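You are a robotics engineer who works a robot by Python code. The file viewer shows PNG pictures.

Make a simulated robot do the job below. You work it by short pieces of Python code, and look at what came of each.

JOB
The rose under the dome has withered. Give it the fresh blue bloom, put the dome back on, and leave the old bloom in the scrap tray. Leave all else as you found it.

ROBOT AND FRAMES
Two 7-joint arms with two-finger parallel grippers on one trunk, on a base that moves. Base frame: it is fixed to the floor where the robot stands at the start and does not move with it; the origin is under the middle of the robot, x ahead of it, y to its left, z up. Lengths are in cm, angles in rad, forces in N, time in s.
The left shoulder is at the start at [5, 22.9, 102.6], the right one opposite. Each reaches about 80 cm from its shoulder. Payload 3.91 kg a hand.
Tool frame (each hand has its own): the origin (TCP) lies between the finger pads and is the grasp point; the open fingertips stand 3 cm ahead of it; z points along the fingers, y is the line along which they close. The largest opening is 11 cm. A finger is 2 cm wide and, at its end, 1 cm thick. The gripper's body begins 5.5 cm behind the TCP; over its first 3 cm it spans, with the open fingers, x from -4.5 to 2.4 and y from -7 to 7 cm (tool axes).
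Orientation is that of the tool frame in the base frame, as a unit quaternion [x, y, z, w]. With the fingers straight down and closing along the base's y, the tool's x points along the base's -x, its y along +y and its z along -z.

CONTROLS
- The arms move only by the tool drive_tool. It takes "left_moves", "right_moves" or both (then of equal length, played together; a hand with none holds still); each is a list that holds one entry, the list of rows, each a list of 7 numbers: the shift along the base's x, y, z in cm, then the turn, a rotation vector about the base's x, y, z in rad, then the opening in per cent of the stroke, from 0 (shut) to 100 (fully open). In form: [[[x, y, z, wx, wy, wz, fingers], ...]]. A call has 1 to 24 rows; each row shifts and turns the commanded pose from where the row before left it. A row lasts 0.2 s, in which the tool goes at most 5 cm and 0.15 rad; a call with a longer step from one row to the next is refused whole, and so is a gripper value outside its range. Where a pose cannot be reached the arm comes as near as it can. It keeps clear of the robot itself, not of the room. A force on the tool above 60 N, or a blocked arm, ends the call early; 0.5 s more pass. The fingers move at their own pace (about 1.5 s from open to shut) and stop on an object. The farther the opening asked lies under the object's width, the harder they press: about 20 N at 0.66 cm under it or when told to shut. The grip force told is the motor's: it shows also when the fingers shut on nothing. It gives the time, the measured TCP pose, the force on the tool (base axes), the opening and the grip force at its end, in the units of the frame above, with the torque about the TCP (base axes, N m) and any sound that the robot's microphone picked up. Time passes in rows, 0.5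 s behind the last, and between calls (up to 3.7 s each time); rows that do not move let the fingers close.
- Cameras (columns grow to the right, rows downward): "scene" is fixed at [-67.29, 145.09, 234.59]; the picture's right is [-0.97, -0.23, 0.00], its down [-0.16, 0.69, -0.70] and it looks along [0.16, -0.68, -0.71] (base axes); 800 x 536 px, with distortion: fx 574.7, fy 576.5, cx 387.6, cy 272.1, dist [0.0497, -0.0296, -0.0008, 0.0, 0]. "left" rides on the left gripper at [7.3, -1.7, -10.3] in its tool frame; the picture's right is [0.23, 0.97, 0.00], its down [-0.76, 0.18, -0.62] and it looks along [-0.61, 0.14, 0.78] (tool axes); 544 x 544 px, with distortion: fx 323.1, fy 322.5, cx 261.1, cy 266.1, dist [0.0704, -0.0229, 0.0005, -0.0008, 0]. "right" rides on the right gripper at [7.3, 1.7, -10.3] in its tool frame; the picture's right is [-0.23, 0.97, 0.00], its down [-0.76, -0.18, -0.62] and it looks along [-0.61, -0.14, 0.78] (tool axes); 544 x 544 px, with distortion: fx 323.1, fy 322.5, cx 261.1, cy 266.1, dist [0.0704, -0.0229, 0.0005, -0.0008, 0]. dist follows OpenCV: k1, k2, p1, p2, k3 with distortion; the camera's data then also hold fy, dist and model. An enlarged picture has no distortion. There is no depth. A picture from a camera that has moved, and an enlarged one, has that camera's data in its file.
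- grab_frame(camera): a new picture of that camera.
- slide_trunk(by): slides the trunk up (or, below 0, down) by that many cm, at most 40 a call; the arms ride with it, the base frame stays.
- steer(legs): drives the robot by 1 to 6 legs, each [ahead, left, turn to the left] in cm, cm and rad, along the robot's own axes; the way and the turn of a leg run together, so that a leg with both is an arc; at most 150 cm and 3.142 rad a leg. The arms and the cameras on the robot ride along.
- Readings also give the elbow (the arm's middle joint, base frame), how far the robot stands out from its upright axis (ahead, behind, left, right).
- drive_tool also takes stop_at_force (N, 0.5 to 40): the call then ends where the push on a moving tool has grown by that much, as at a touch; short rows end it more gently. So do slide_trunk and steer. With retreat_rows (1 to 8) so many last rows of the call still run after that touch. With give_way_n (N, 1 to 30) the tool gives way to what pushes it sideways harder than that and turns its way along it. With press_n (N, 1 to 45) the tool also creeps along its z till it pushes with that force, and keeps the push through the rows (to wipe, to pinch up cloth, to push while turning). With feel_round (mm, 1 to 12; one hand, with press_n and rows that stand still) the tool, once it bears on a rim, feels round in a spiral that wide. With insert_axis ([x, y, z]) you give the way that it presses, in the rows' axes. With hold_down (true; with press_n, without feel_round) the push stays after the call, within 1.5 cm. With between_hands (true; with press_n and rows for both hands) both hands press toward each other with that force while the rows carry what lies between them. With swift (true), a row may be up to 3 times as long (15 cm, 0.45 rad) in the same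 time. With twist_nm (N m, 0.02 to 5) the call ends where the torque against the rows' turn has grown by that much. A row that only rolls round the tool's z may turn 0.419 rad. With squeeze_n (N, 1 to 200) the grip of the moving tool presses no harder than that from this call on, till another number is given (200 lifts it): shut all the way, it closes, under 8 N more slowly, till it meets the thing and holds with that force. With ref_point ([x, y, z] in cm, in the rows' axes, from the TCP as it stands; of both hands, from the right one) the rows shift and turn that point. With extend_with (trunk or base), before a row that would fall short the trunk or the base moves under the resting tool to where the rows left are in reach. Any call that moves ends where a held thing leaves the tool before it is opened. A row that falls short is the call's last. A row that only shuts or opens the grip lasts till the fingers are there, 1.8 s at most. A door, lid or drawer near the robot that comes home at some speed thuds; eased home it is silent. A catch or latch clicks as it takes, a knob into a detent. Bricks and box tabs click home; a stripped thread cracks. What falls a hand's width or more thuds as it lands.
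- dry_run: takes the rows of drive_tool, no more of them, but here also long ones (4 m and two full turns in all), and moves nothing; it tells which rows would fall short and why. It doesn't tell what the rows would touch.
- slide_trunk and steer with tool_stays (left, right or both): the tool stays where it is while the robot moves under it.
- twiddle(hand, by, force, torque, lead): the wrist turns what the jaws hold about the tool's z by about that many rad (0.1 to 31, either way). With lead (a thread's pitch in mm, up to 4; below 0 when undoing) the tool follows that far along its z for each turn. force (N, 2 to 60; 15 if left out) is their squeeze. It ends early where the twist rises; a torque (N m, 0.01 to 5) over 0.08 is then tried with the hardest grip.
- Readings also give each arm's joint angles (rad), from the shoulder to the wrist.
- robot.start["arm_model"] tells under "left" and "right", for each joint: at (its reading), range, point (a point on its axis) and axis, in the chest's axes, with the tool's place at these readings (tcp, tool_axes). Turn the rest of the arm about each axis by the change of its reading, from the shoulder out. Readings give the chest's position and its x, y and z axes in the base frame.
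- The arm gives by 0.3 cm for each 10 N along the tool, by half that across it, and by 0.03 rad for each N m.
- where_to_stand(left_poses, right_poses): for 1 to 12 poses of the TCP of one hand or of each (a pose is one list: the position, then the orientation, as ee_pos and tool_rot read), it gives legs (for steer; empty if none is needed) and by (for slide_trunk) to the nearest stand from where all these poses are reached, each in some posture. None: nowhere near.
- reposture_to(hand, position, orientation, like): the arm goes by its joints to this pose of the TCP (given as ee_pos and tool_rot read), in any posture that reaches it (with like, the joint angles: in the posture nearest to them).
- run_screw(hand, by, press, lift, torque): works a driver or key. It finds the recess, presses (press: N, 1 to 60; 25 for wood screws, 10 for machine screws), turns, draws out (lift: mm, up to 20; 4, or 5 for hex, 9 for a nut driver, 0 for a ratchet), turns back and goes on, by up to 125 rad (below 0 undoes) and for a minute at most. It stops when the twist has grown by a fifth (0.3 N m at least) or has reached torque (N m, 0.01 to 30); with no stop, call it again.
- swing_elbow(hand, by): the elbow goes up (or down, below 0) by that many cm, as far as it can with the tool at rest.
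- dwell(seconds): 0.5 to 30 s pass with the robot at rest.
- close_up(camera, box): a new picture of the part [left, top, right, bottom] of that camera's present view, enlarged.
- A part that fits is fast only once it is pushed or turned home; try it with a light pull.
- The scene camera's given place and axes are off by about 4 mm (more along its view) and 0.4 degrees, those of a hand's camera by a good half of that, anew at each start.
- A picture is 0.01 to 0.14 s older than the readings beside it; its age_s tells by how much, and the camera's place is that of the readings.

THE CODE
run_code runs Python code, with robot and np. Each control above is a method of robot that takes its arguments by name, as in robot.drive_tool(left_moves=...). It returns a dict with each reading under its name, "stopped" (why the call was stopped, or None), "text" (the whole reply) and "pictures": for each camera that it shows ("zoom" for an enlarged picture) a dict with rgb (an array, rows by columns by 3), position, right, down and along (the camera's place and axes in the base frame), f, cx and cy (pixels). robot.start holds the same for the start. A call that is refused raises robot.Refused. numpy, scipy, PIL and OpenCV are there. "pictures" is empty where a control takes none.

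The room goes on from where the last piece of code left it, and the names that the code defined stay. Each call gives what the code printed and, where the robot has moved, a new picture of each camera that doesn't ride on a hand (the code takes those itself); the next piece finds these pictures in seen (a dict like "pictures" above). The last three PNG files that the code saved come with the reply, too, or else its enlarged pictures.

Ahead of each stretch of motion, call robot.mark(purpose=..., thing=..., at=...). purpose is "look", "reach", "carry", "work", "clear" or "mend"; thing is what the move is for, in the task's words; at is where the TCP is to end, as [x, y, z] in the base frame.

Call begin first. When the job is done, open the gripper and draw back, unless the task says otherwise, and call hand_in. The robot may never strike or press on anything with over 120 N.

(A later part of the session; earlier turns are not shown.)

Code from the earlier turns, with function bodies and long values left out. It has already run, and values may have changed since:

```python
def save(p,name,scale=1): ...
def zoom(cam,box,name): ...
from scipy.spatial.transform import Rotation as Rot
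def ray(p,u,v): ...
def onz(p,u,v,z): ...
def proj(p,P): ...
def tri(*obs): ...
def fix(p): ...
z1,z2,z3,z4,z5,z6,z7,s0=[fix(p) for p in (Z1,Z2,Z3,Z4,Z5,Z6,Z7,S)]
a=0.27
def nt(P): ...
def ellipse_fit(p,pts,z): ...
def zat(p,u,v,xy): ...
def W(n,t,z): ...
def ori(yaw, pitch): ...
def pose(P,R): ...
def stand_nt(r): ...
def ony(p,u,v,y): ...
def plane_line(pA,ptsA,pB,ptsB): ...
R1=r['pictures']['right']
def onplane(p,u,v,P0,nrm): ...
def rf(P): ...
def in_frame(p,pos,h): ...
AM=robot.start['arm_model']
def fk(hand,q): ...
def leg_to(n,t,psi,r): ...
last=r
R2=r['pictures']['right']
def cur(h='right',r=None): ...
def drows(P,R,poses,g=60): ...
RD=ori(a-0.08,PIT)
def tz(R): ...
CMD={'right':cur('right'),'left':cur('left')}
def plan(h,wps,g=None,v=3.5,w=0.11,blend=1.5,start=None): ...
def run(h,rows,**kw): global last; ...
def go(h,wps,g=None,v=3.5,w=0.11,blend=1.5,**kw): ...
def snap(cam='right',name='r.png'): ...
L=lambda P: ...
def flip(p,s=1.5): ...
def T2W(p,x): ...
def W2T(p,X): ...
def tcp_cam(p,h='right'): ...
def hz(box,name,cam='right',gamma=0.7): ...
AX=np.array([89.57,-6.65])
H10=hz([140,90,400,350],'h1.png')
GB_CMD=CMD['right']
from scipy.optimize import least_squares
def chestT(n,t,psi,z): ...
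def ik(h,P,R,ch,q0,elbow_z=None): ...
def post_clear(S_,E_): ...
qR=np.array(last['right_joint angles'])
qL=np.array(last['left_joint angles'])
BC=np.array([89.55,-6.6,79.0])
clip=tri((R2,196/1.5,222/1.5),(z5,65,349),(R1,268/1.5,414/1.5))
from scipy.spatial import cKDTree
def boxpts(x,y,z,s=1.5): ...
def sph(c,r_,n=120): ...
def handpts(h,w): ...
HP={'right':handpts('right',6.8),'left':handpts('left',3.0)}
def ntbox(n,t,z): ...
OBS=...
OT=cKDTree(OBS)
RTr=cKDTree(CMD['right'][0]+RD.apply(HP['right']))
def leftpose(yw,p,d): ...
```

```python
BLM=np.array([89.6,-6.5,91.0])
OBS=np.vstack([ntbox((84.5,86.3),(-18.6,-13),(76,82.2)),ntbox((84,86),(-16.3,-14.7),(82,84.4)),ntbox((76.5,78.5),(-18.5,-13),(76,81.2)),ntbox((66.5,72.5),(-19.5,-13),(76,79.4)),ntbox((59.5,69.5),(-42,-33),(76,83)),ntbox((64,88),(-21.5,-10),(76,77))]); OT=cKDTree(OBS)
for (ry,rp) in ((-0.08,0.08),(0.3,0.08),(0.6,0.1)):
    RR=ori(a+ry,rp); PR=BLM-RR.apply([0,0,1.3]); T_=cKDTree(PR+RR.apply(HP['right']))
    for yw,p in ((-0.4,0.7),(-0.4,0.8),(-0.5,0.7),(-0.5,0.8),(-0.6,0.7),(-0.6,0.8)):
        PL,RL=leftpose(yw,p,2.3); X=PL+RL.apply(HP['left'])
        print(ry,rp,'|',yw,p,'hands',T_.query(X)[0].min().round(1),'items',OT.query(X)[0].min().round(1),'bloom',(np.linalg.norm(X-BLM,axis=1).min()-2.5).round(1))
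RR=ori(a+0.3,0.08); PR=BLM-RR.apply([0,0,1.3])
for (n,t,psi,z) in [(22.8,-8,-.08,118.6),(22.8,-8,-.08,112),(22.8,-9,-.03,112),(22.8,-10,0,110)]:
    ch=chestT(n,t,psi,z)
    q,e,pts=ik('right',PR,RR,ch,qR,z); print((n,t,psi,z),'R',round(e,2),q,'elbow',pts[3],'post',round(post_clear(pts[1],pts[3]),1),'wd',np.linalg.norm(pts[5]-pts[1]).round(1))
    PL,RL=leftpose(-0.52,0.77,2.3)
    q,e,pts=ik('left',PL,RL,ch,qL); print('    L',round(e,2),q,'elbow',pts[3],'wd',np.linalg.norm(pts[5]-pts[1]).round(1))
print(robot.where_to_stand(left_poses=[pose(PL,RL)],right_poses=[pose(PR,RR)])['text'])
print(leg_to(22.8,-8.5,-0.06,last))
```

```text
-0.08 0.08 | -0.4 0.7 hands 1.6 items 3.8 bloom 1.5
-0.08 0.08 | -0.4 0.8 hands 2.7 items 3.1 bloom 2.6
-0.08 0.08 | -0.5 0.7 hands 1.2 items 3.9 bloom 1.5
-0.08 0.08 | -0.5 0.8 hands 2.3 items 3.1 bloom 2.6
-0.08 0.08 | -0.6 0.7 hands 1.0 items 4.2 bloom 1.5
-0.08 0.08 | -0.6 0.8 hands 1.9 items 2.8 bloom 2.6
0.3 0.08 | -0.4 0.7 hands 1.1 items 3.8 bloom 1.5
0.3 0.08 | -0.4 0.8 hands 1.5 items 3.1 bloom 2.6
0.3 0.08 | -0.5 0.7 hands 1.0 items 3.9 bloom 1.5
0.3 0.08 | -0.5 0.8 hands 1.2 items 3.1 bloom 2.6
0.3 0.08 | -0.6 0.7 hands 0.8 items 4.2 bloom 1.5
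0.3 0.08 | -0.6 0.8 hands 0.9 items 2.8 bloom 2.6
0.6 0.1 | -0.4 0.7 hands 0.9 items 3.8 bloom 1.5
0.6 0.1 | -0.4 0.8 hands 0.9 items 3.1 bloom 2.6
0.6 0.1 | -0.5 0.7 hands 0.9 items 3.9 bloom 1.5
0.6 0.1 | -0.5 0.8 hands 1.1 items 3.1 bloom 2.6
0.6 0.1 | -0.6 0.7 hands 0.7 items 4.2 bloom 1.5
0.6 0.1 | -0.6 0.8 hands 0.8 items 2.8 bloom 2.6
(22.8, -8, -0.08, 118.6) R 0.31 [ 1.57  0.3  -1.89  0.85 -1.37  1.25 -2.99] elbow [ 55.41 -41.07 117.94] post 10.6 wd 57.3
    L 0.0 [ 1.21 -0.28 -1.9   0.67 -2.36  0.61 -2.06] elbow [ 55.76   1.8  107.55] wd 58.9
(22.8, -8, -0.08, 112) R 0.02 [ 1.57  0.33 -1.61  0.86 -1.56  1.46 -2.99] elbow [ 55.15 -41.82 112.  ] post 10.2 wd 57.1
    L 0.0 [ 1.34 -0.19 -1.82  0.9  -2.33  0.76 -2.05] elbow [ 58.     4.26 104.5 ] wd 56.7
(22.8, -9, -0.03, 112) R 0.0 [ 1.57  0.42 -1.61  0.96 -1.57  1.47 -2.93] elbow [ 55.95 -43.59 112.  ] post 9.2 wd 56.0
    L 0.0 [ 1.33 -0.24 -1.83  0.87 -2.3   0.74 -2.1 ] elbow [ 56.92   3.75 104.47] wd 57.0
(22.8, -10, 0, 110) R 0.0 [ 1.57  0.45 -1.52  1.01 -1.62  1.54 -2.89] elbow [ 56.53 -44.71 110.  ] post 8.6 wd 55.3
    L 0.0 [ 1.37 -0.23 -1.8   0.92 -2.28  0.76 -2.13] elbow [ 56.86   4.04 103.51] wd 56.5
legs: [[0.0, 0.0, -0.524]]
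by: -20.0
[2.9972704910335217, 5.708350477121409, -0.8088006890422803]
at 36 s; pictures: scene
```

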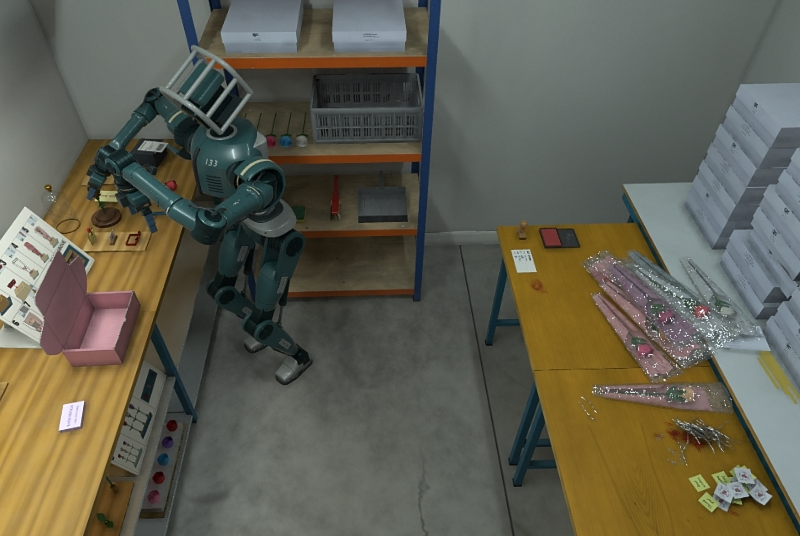

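```python
for (ry,rp) in ((-0.08,0.08),(-0.25,0.08),(-0.4,0.08)):
    RR=ori(a+ry,rp); PR=BLM-RR.apply([0,0,1.3]); T_=cKDTree(PR+RR.apply(HP['right']))
    for yw,p,d in ((-0.45,0.8,2.8),(-0.45,0.85,2.8),(-0.55,0.8,2.8),(-0.55,0.85,2.8)):
        PL,RL=leftpose(yw,p,d); X=PL+RL.apply(HP['left'])
        back=np.array([np.cos(a+yw),np.sin(a+yw),0])
        print(ry,rp,'|',yw,p,'hands',T_.query(X)[0].min().round(1),[T_.query(X-b*back+[0,0,u])[0].min().round(1) for b,u in ((0,.8),(3,2),(6,4),(10,8))],'items',OT.query(X)[0].min().round(1),[OT.query(X-b*back+[0,0,u])[0].min().round(1) for b,u in ((3,2),(6,4),(10,8))],'bloom',(np.linalg.norm(X-BLM,axis=1).min()-2.5).round(1))
```

```text
-0.08 0.08 | -0.45 0.8 hands 3.0 [np.float64(2.8), np.float64(5.5), np.float64(5.9), np.float64(5.8)] items 2.9 [np.float64(3.5), np.float64(5.5), np.float64(7.1)] bloom 3.1
-0.08 0.08 | -0.45 0.85 hands 3.5 [np.float64(3.3), np.float64(6.2), np.float64(6.6), np.float64(6.3)] items 2.5 [np.float64(3.3), np.float64(5.5), np.float64(7.1)] bloom 3.7
-0.08 0.08 | -0.55 0.8 hands 2.6 [np.float64(2.4), np.float64(5.3), np.float64(6.0), np.float64(5.9)] items 3.0 [np.float64(4.5), np.float64(4.9), np.float64(6.4)] bloom 3.1
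-0.08 0.08 | -0.55 0.85 hands 3.1 [np.float64(2.9), np.float64(5.8), np.float64(6.6), np.float64(6.4)] items 2.5 [np.float64(3.7), np.float64(4.9), np.float64(6.4)] bloom 3.7
-0.25 0.08 | -0.45 0.8 hands 3.7 [np.float64(3.6), np.float64(5.5), np.float64(5.8), np.float64(5.7)] items 2.9 [np.float64(3.5), np.float64(5.5), np.float64(7.1)] bloom 3.1
-0.25 0.08 | -0.45 0.85 hands 4.3 [np.float64(4.1), np.float64(6.2), np.float64(6.4), np.float64(6.3)] items 2.5 [np.float64(3.3), np.float64(5.5), np.float64(7.1)] bloom 3.7
-0.25 0.08 | -0.55 0.8 hands 3.3 [np.float64(3.1), np.float64(5.4), np.float64(5.8), np.float64(5.7)] items 3.0 [np.float64(4.5), np.float64(4.9), np.float64(6.4)] bloom 3.1
-0.25 0.08 | -0.55 0.85 hands 3.8 [np.float64(3.6), np.float64(6.2), np.float64(6.5), np.float64(6.3)] items 2.5 [np.float64(3.7), np.float64(4.9), np.float64(6.4)] bloom 3.7
-0.4 0.08 | -0.45 0.8 hands 4.2 [np.float64(3.6), np.float64(5.6), np.float64(5.9), np.float64(5.8)] items 2.9 [np.float64(3.5), np.float64(5.5), np.float64(7.1)] bloom 3.1
-0.4 0.08 | -0.45 0.85 hands 5.0 [np.float64(4.7), np.float64(6.3), np.float64(6.5), np.float64(6.3)] items 2.5 [np.float64(3.3), np.float64(5.5), np.float64(7.1)] bloom 3.7
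-0.4 0.08 | -0.55 0.8 hands 4.0 [np.float64(3.5), np.float64(5.4), np.float64(5.8), np.float64(5.7)] items 3.0 [np.float64(4.5), np.float64(4.9), np.float64(6.4)] bloom 3.1
-0.4 0.08 | -0.55 0.85 hands 4.5 [np.float64(4.4), np.float64(6.2), np.float64(6.4), np.float64(6.3)] items 2.5 [np.float64(3.7), np.float64(4.9), np.float64(6.4)] bloom 3.7
at 36 s; pictures: none, as the robot has not moved
```

```python
RR=ori(a-0.35,0.08); PR=BLM-RR.apply([0,0,1.3])
PL,RL=leftpose(-0.5,0.8,2.6)
robot.mark(purpose='reach',thing='old bloom',at=L(PR))
rows=plan('right',[(PR,RR)],g=72); print(robot.dry_run(right_moves=[rows])['text'])
r=run('right',rows)
robot.mark(purpose='reach',thing='base of the rose',at=L(PL))
def rep(r):
    global last; last=r
    ch=np.array(r['chest position']); A=np.array(r['chest axes']); sh=nt(ch+5*A[0]-22.9*A[1])
    print(r['stopped'],'chest',nt(ch),'psi',round(np.arctan2(A[0][1],A[0][0])-a,3),'R',r['right_ee_pos'],r['right_contact_force'],'sh',sh,'elbow',nt(r['right_elbow']),'post',post_clear(sh,nt(r['right_elbow'])).round(1),r['right_joint angles'],'L',nt(r['left_ee_pos']))
if r['stopped'] is None:
    r=robot.slide_trunk(by=-7,tool_stays='right'); rep(r)
    leg=leg_to(22.6,-8.5,-0.06,last); print(leg)
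    r=robot.steer(legs=[[x*0.55 for x in leg]],tool_stays='right'); rep(r)
R7=snap()
```

```text
every row is in reach
stopped: None ["right joints allow a turn about the tool's z of: [4.887, -1.047]"] | pos [89.48 -6.66 92.24] err [-0.02 -0.17 -0.06] rot err [-1. -0.  2.] F [-0.3, 0.2, -0.1] T [0.01, 0.02, 0.0] w 7.91 gf 0.0 | elbow [ 62.38 -50.7  117.99] chest z 118.66 q [1.82, 1.628, -2.044, 1.738, -1.7, 1.325, -1.908]
None chest [ 21.98 -14.72 111.7 ] psi 0.749 R [89.47, -6.68, 92.26] [0.1, 0.5, -0.2] sh [ 41.23 -28.09 111.7 ] elbow [ 62.12 -51.31 110.68] post 13.9 [2.0, 1.662, -1.981, 1.77, -1.681, 1.564, -1.929] L [ 44.46  20.29 113.33]
[2.755868005316949, 5.798979288497307, -0.8088006890422803]
None chest [ 21.74 -11.32 111.72] psi 0.305 R [89.51, -6.62, 92.19] [-0.4, 0.3, 0.7] sh [ 33.39 -31.66 111.71] elbow [ 59.76 -47.84 115.91] post 9.8 [1.808, 0.909, -1.96, 1.374, -1.461, 1.367, -2.053] L [ 57.24  10.73 113.28]
at 43 s; pictures: scene, r.png
```

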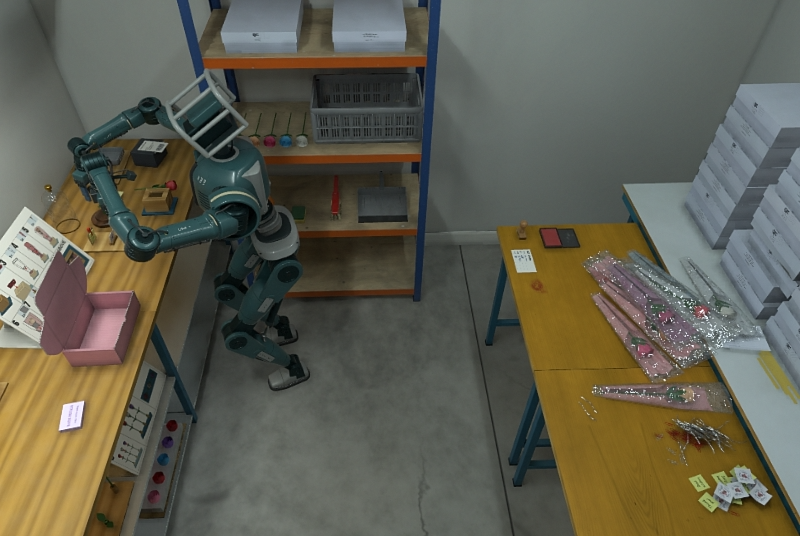

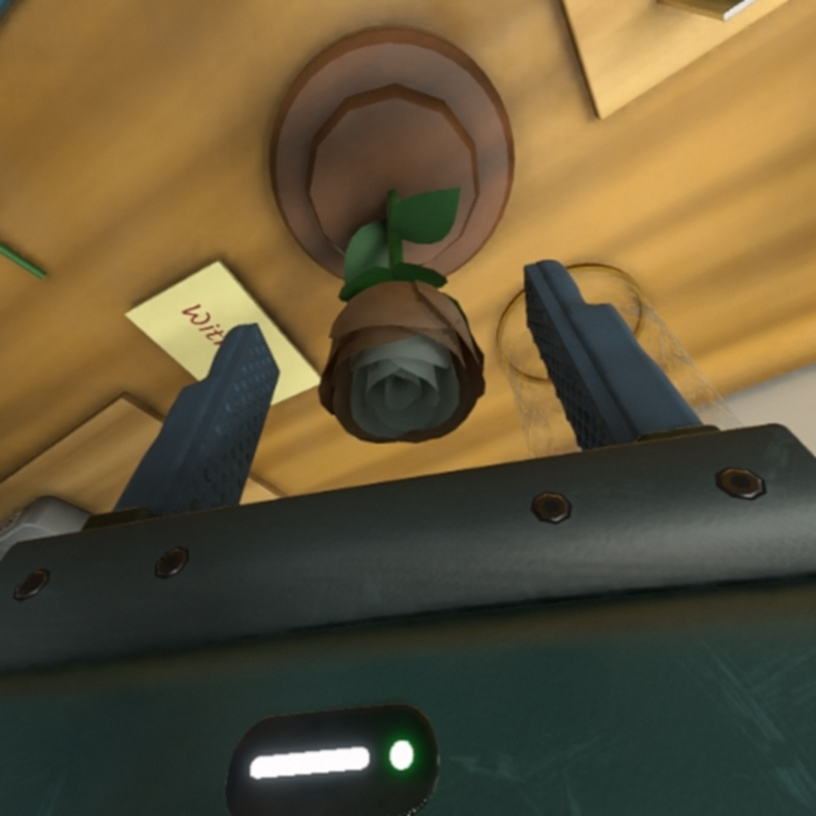

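```python
leg=leg_to(22.7,-8.8,-0.04,last); print(leg)
r=robot.steer(legs=[leg],tool_stays='right'); rep(r)
CMD['left']=cur('left'); CMD['right']=cur('right')
R8=snap()
print('foot',onz(R8,392/1.5,194/1.5,79.0))
back=np.array([np.cos(a-0.5),np.sin(a-0.5),0])
wpsL=[(PL-11*back+[0,0,10],RL),(PL-4*back+[0,0,3.5],RL)]
rowsL=plan('left',wpsL,g=25,v=3.2,blend=4)
print(len(rowsL),robot.dry_run(left_moves=[rowsL+drows(*wpsL[-1],[(PL,RL)],25)])['text'])
T_=cKDTree(CMD['right'][0]+RR.apply(handpts('right',8))); P,R=CMD['left']
for row in rowsL:
    P=P+row[:3]; R=Rot.from_rotvec(row[3:6])*R; X=P+R.apply(handpts('left',row[6]*.11)); print(nt(P),T_.query(X)[0].min().round(1),OT.query(X)[0].min().round(1))
```

```text
[1.2923278893292347, 2.3810150838026027, -0.34518883731280137]
None chest [ 22.74  -8.85 111.61] psi -0.04 R [89.49, -6.64, 92.12] [-0.7, 0.1, -0.7] sh [ 26.82 -31.93 111.6 ] elbow [ 55.8  -42.14 114.36] post 10.0 [1.682, 0.36, -1.845, 0.925, -1.405, 1.396, -2.281] L [ 63.26  -0.13 113.17]
foot [89.58 -6.54 79.  ]
16 every row is in reach
[ 63.52  -0.86 112.49] 20.6 30.7
[ 64.07  -2.43 111.03] 18.9 29.2
[ 64.8   -4.51 109.08] 16.7 27.0
[ 65.54  -6.6  107.13] 14.5 24.9
[ 66.28  -8.69 105.18] 12.6 22.8
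[ 67.01 -10.78 103.23] 10.9 20.8
[ 67.75 -12.87 101.28] 9.5 18.6
[ 68.49 -14.96  99.33] 8.5 16.1
[ 69.22 -17.05  97.39] 7.8 14.0
[ 69.96 -19.14  95.44] 6.6 11.9
[ 70.78 -21.15  93.48] 5.7 9.9
[ 71.96 -22.84  91.51] 5.1 8.1
[ 73.52 -24.18  89.52] 4.6 6.7
[ 75.39 -25.24  87.52] 4.6 6.1
[ 76.81 -26.02  86.01] 4.5 6.0
[ 77.48 -26.38  85.31] 4.6 5.4
at 46 s; pictures: scene, r.png
```

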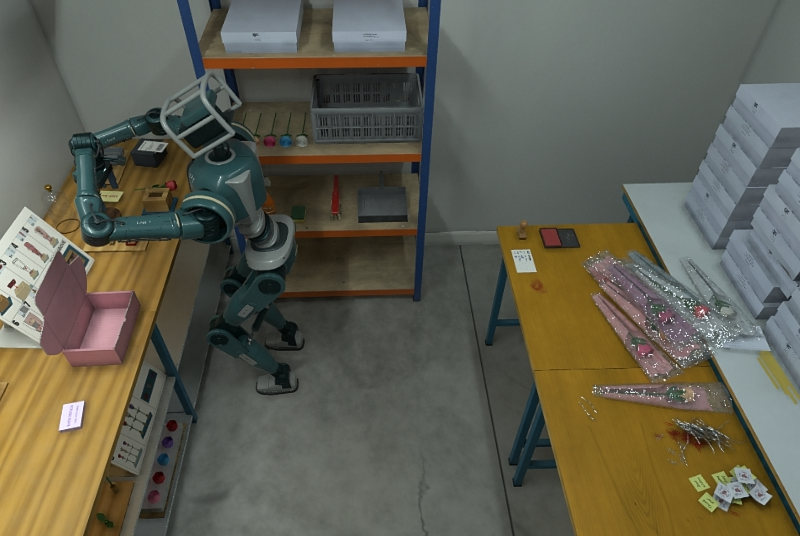

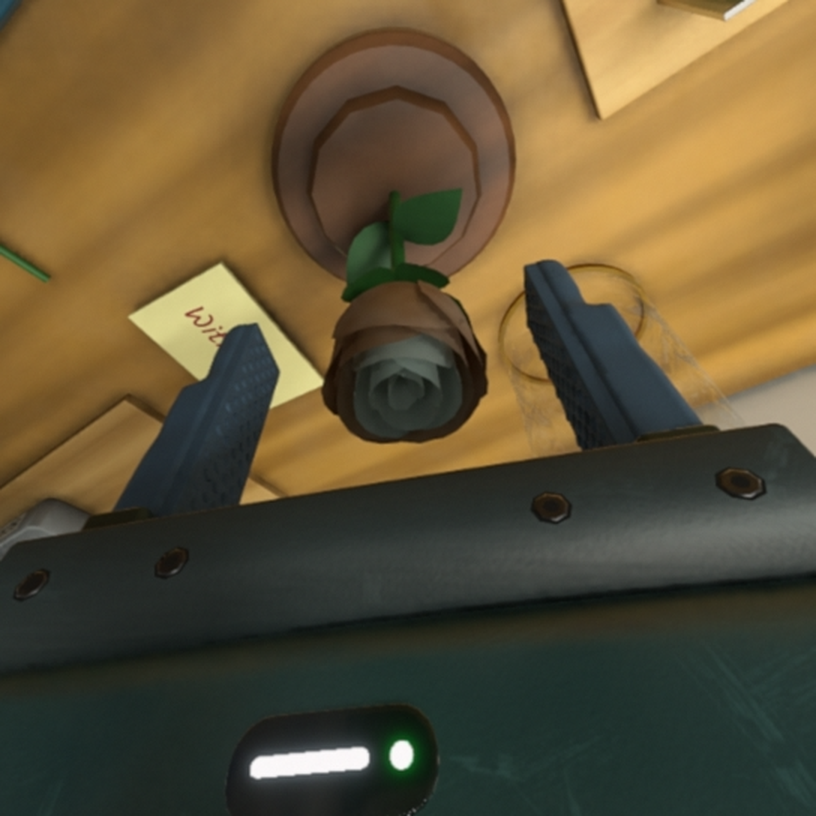

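```python
r=run('left',rowsL)
R9=snap(); L1=snap('left','l.png'); Z19=fix(zoom('scene',[50,120,200,260],'z.png'))
```

```text
stopped: None ["left joints allow a turn about the tool's z of: [1.745, -5.411]"] | pos [81.78 -4.66 85.41] err [0.07 0.1  0.1 ] rot err [ 2. -5. -2.] F [-1.0, 0.2, 1.0] T [-0.01, 0.01, -0.01] w 2.88 gf 0.0 | elbow [ 58.74   8.48 107.33] chest z 111.64 q [1.447, -0.08, -1.845, 1.26, -2.421, 0.897, -1.841]
z.png (538, 800, 3) 2229.8 1407.4 583.2
at 50 s; pictures: scene, r.png, l.png, z.png
```

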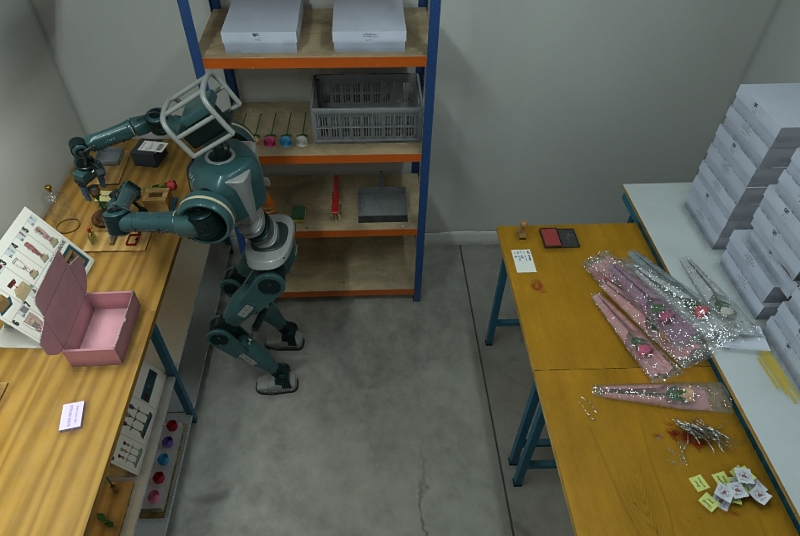

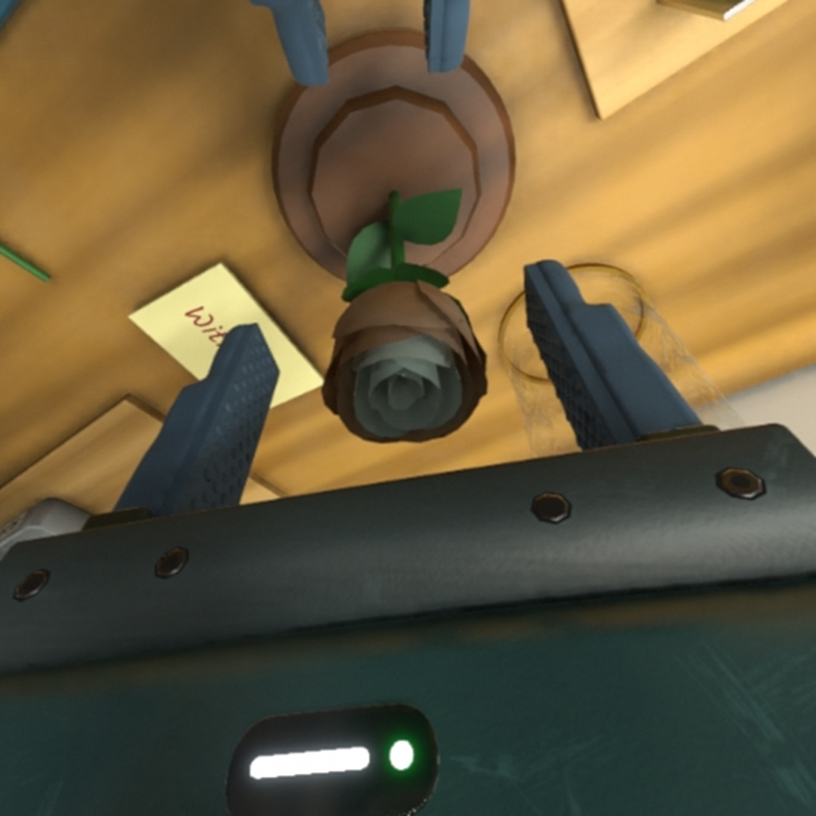

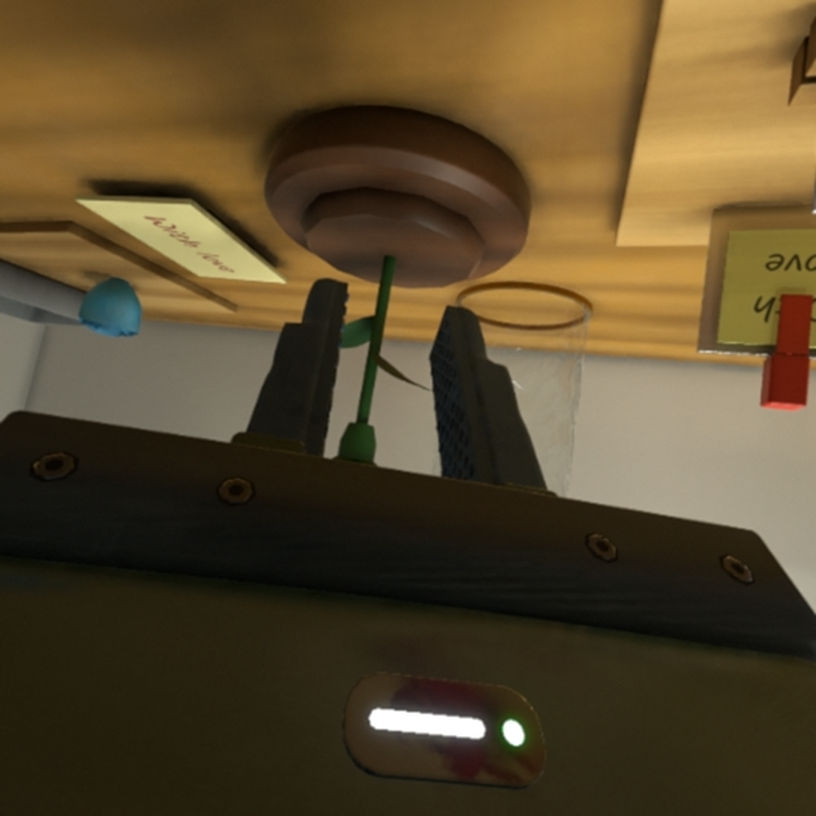

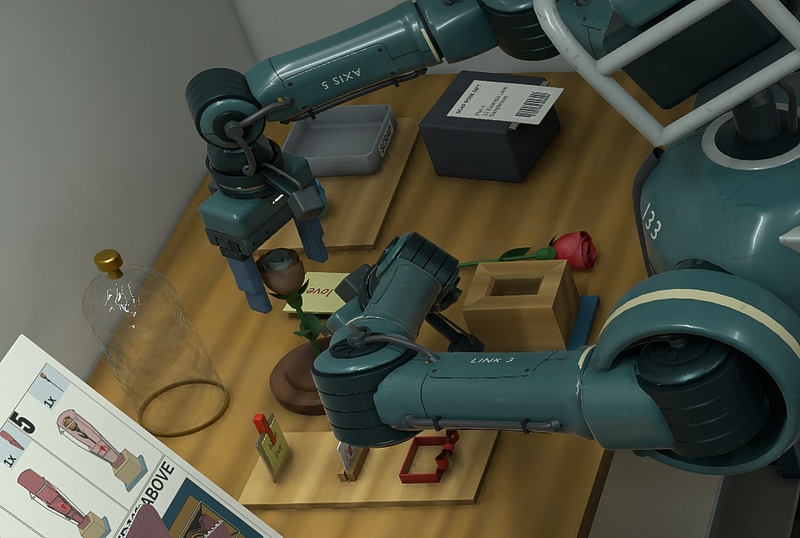

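```python
HL1=hz([30,155,130,255],'h1.png','left')
ft,res=tri((R9,395/1.5,196/1.5),(L1,389/1.5,257/1.5)); print('foot',ft,res)
BC=np.array([ft[0],ft[1],79.0]); PL,RL=leftpose(-0.5,0.8,2.3)
r=go('left',[(PL+[0,0,0.7],RL)],v=1.6)
robot.mark(purpose='work',thing='base of the rose',at=L(PL))
r=run('left',[[0,0,0,0,0,0,25]]*6,press_n=15,insert_axis=[0,0,-1],hold_down=True)
H14=hz([150,60,400,310],'h2.png'); Z20=fix(zoom('scene',[65,150,165,240],'z.png'))
print(H14['tcp'][0],W2T(H14,[ft[0],ft[1],91]))
```

```text
foot [89.66 -6.47 79.09] [0.04602674502943807, 0.04602674502943379]
stopped: None ["left joints allow a turn about the tool's z of: [1.222, -5.411]"] | pos [86.15 -5.42 82.58] err [0.14 0.2  0.07] rot err [ 1. -0. -0.] F [-0.1, 0.4, 0.0] T [0.02, 0.0, -0.01] w 2.88 gf 0.0 | elbow [ 57.55   4.15 105.22] chest z 111.64 q [1.368, -0.215, -1.861, 0.913, -2.335, 0.742, -2.007]
(cmd reset; planned [86.01 -5.62 82.51] )
stopped: None ["left joints allow a turn about the tool's z of: [1.222, -5.411]"] | pos [86.17 -5.52 81.58] err [0. 0. 0.] rot err [0. 0. 0.] F [-0.1, -0.4, 16.0] T [-0.08, -0.18, -0.01] w 2.88 gf 0.0 | elbow [ 56.87   4.01 104.4 ] chest z 111.6 q [1.342, -0.229, -1.873, 0.881, -2.374, 0.71, -1.984]
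z.png (538, 800, 3) 3467.5 2026.8 727.4
[89.35 -6.67 92.36] [-0.18  0.22  1.38]
at 53 s; pictures: scene, h1.png, h2.png, z.png
```

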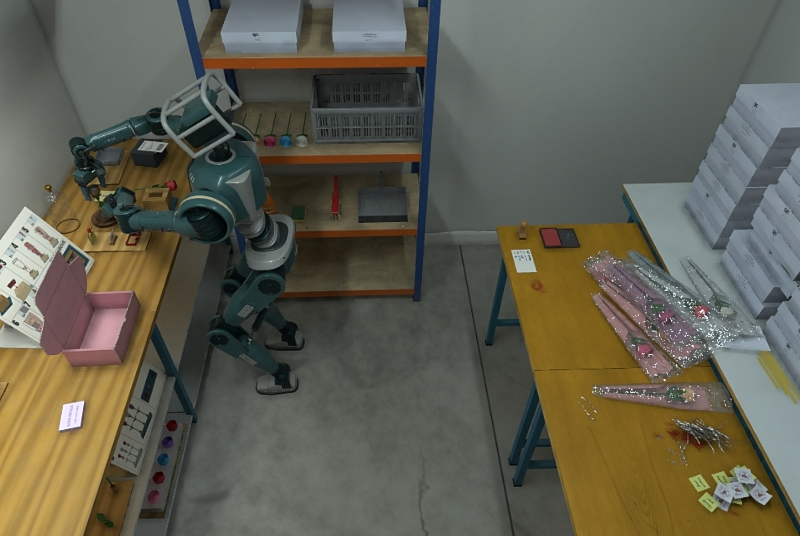

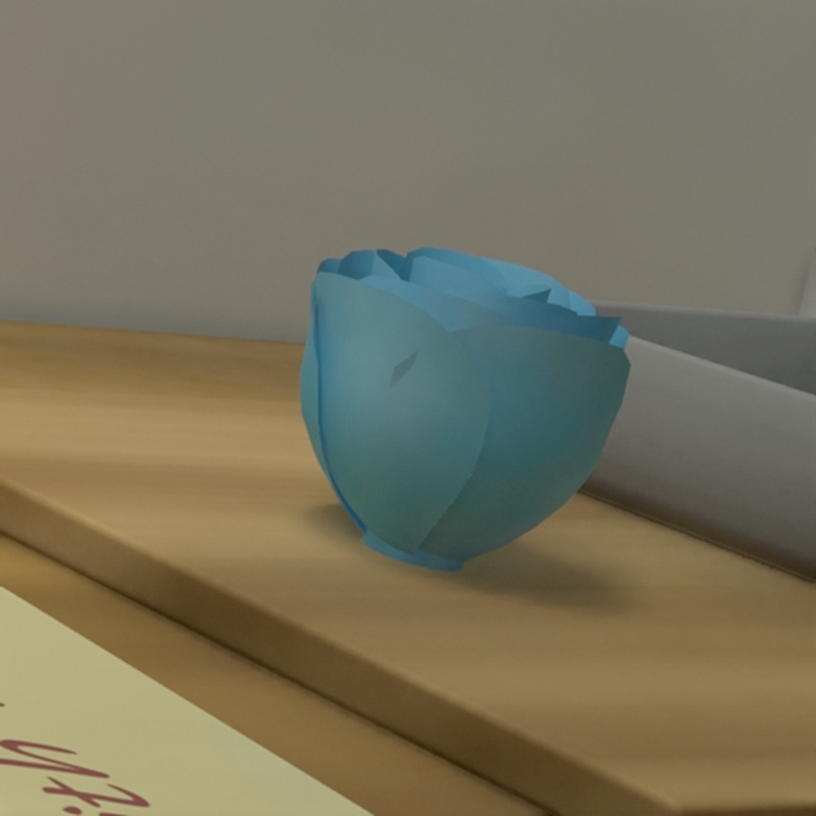

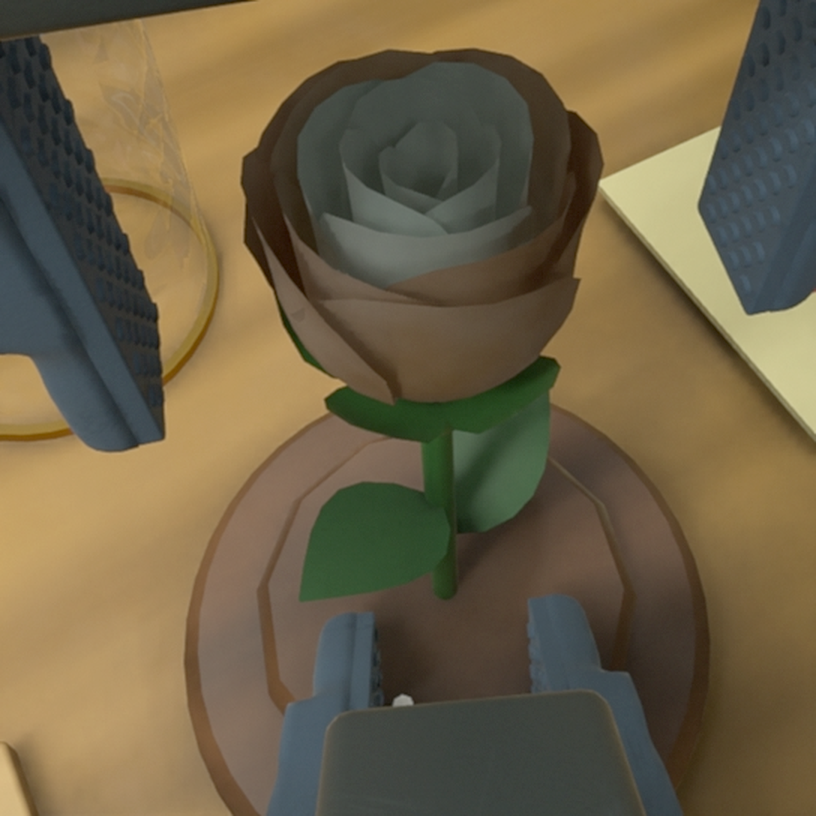

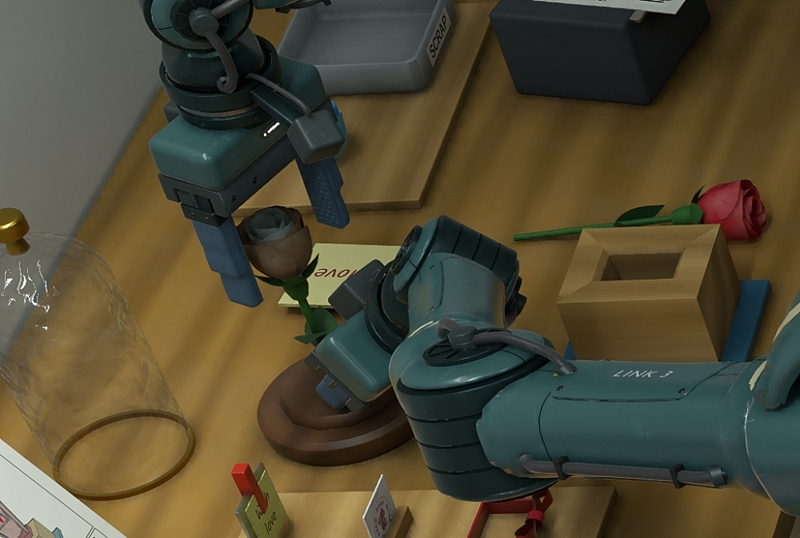

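```python
X=onz(H14,422,180,92.6); print(X,W2T(H14,X))
robot.mark(purpose='work',thing='old bloom',at=L(CMD['right'][0]+[0,0,5]))
d=RR.apply([0,0.15,0])
r=run('right',[[*L(d),0,0,0,55],[0,0,0,0,0,0,0]],squeeze_n=20)
GB2=cur()
r=run('right',[[0,0,0.12,0,0,0,0]]*9,stop_at_force=15); print(r['left_contact_force'],r['left_ee_pos'])
H15=hz([150,60,400,310],'h2.png'); Z21=fix(zoom('scene',[75,165,135,225],'z.png'))
```

```text
[89.44 -6.33 92.6 ] [-0.08  0.34 -0.24]
stopped: None ["right joints allow a turn about the tool's z of: [5.411, -0.698]"] | pos [89.45 -6.37 92.11] err [-0.05  0.12 -0.01] rot err [ 0.  2. -4.] F [-0.6, 1.7, -0.1] T [0.03, 0.03, -0.08] w 4.36 gf 20.0 | elbow [ 55.64 -41.92 114.36] chest z 111.59 q [1.679, 0.354, -1.845, 0.922, -1.403, 1.396, -2.276]
stopped: None ["right joints allow a turn about the tool's z of: [5.411, -0.698]", 'heard: pop'] | pos [89.26 -6.49 93.34] err [-0.24  0.    0.14] rot err [ 6. -4.  0.] F [0.1, 2.4, -0.7] T [0.08, 0.02, 0.0] w 4.11 gf 19.5 | elbow [ 55.78 -42.36 114.84] chest z 111.6 q [1.696, 0.361, -1.838, 0.927, -1.4, 1.408, -2.279]
[1.0, 0.2, 16.1] [86.08, -5.58, 81.71]
z.png (538, 800, 3) 5206.1 2931.7 956.6
at 57 s; pictures: scene, h2.png, z.png
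```

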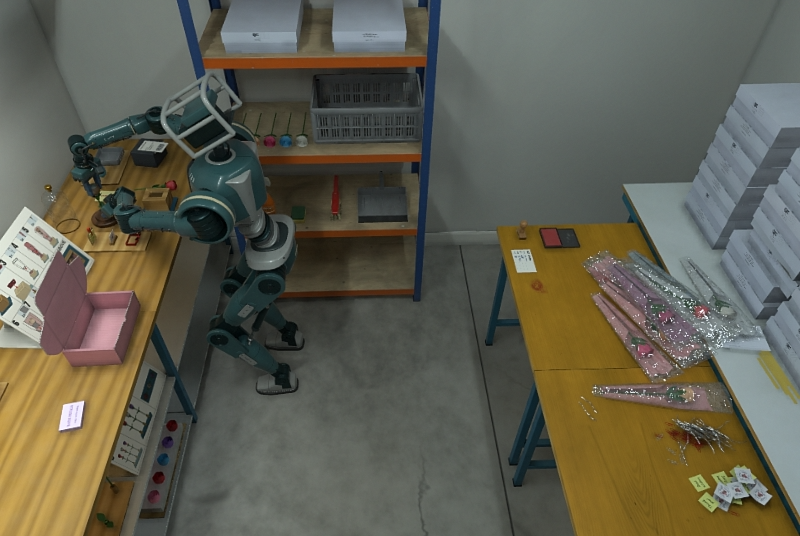

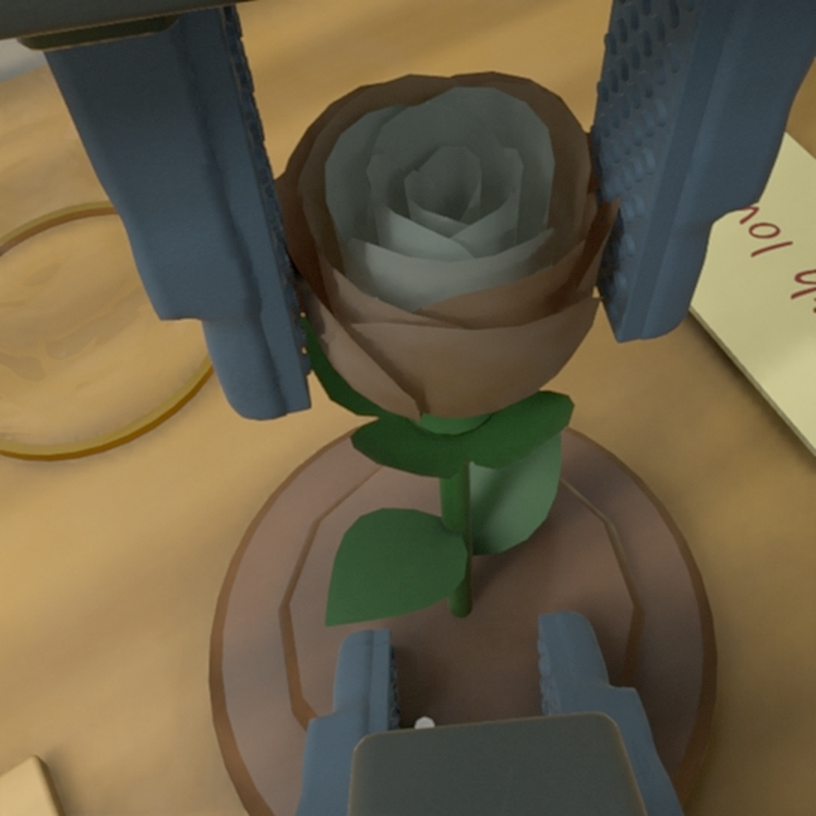

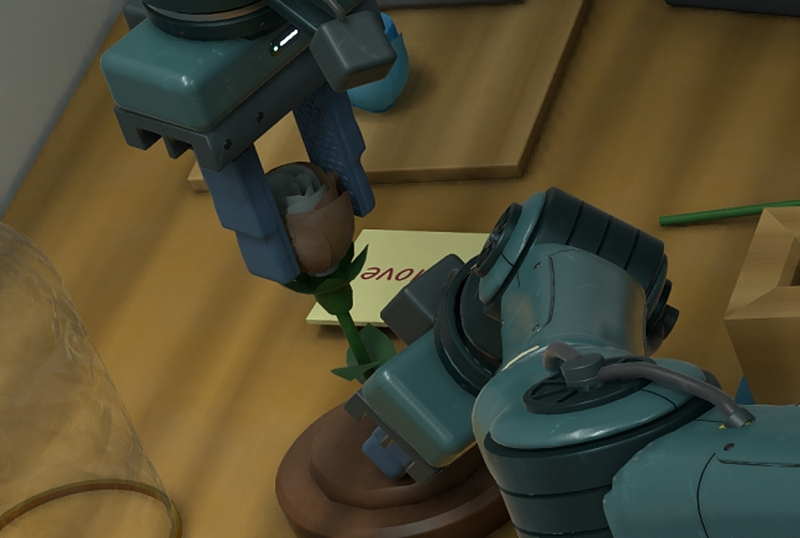

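```python
r=go('right',[(CMD['right'][0]+[0,0.1,1],RR),(CMD['right'][0]+[0,0.1,5],RR)],v=1.3)
H16=hz([200,100,330,230],'h1.png'); Z22=fix(zoom('scene',[75,165,135,225],'z.png'))
if r['stopped'] is None and r['right_grip_width']>3.5:
    LH=W(64,-13,101)
    robot.mark(purpose='clear',thing='base of the rose',at=L(LH))
    P0=CMD['left'][0]
    r=go('left',[(P0+[0,0,1.5],RL),(P0-4*back+[0,0,3.8],RL),(P0-11*back+[0,0,10],RL),(LH,ori(a-0.4,0.6))],v=2.8,blend=0.6)
    H17=hz([150,60,400,310],'h2.png')
```

```text
stopped: None ["right joints allow a turn about the tool's z of: [5.411, -0.698]"] | pos [89.53 -6.45 98.39] err [ 0.03 -0.06  0.19] rot err [ 5. -4.  0.] F [-0.7, -1.0, -0.5] T [0.0, 0.0, 0.01] w 4.11 gf 19.6 | elbow [ 55.51 -42.26 116.9 ] chest z 111.59 q [1.768, 0.347, -1.808, 0.895, -1.379, 1.497, -2.306]
z.png (538, 800, 3) 5206.1 2931.7 956.6
stopped: None ["left joints allow a turn about the tool's z of: [1.396, -5.061]"] | pos [ 65.17   4.61 100.23] err [ 0.02  0.07 -0.77] rot err [ 3. 21.  9.] F [-0.3, -0.4, -1.0] T [0.02, -0.01, -0.01] w 2.88 gf 0.1 | elbow [ 58.26  20.67 118.1 ] chest z 111.78 q [1.794, 0.332, -1.627, 2.066, -1.951, 1.389, -1.695]
at 62 s; pictures: scene, h1.png, z.png, h2.png
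```

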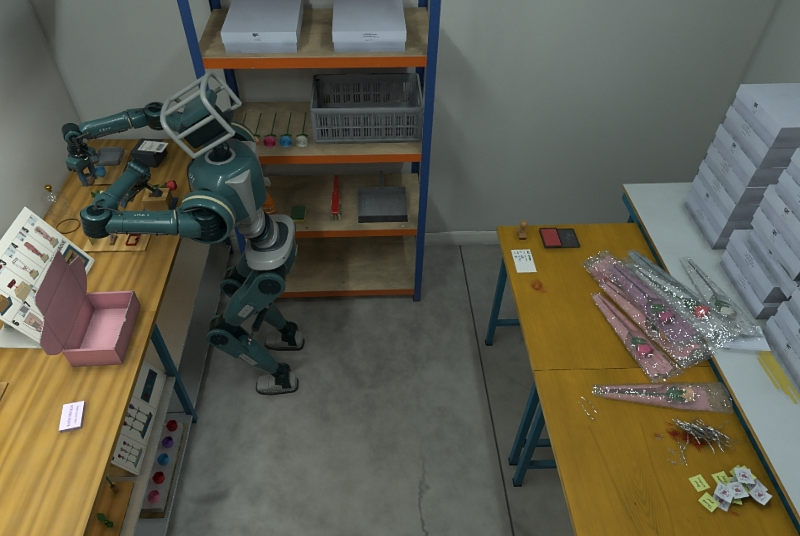

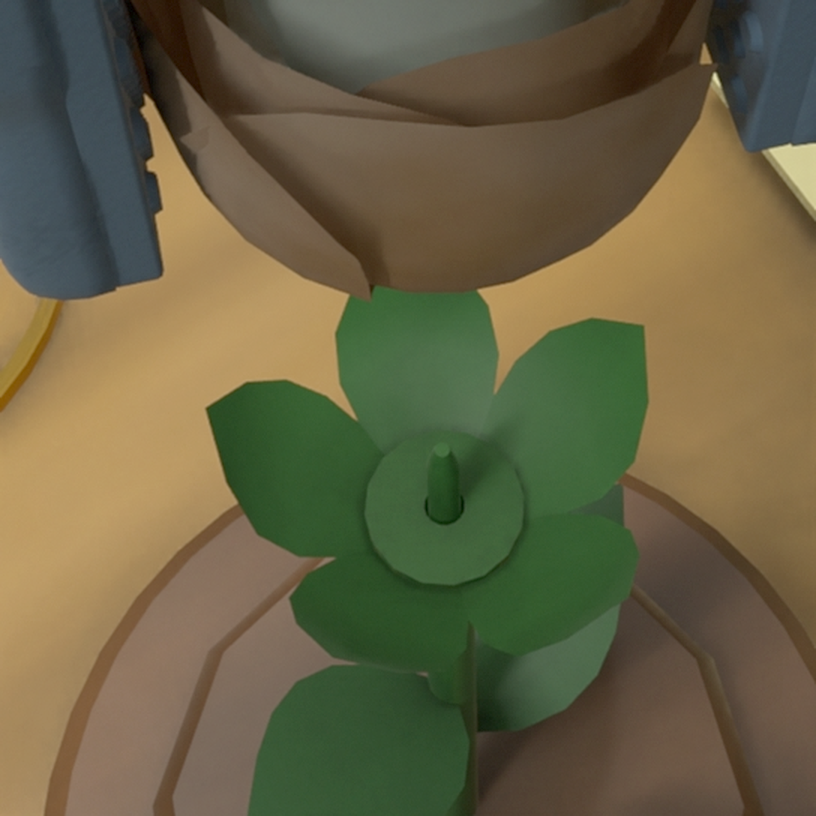

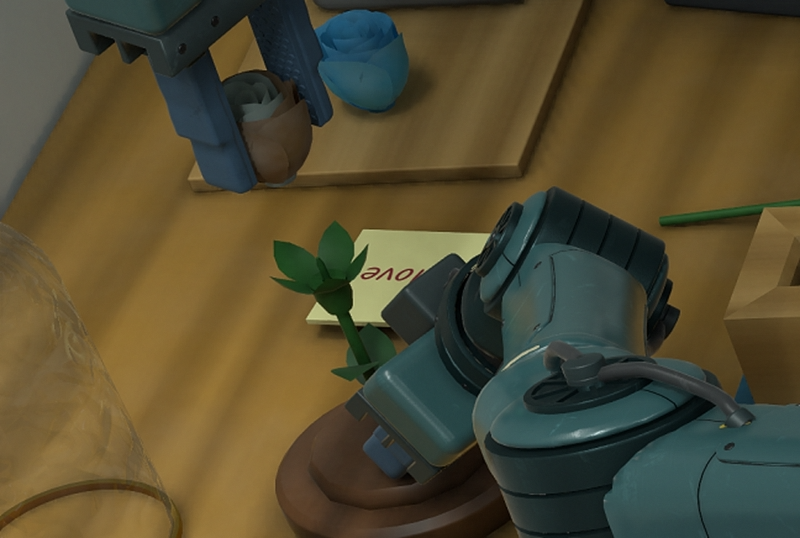

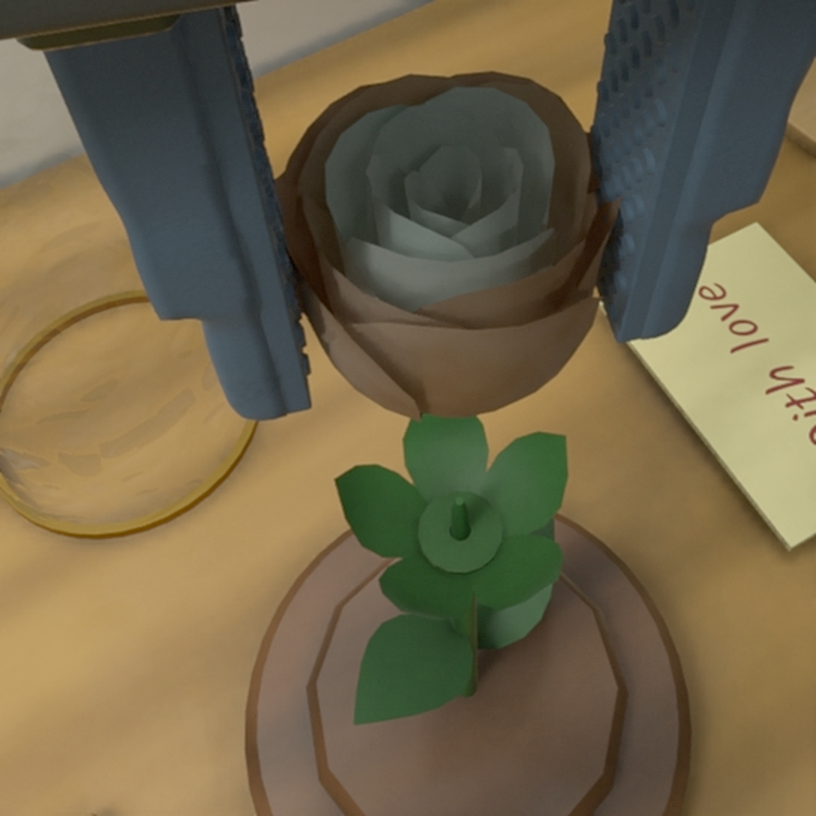

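```python
L2=robot.grab_frame(camera='left')['pictures']['left']; u,v=proj(L2,[89.65,-6.45,91]); print(u,v)
HL2=hz([u-50,v-50,u+50,v+50],'h1.png','left')
u,v=proj(L2,W(95,-66,79)); print(u,v)
HL3=hz([max(0,u-75),v-75,max(0,u-75)+150,v+75],'h2.png','left')
TR=W(95,-71,81)
robot.mark(purpose='carry',thing='old bloom',at=L(TR))
leg=leg_to(22.5,-15,0.75,last); print(leg)
r=robot.steer(legs=[leg],tool_stays='right'); rep(r); print(r['right_grip_width'])
CMD['left']=cur('left'); CMD['right']=cur('right')
```

```text
165.43526616748176 241.70348594214153
24.825128427687076 197.32989473651656
[-2.35957968993596, -5.860578048352657, 0.790180511281229]
None chest [ 22.37 -15.01 111.65] psi 0.747 R [89.72, -6.66, 98.19] [-0.8, 0.3, 0.3] sh [ 41.59 -28.42 111.64] elbow [ 62.67 -51.4  111.11] post 14.0 [2.0, 1.637, -1.803, 1.765, -1.637, 1.738, -1.927] L [ 54.48  11.45 100.17]
4.11
at 69 s; pictures: scene, h1.png, h2.png
```

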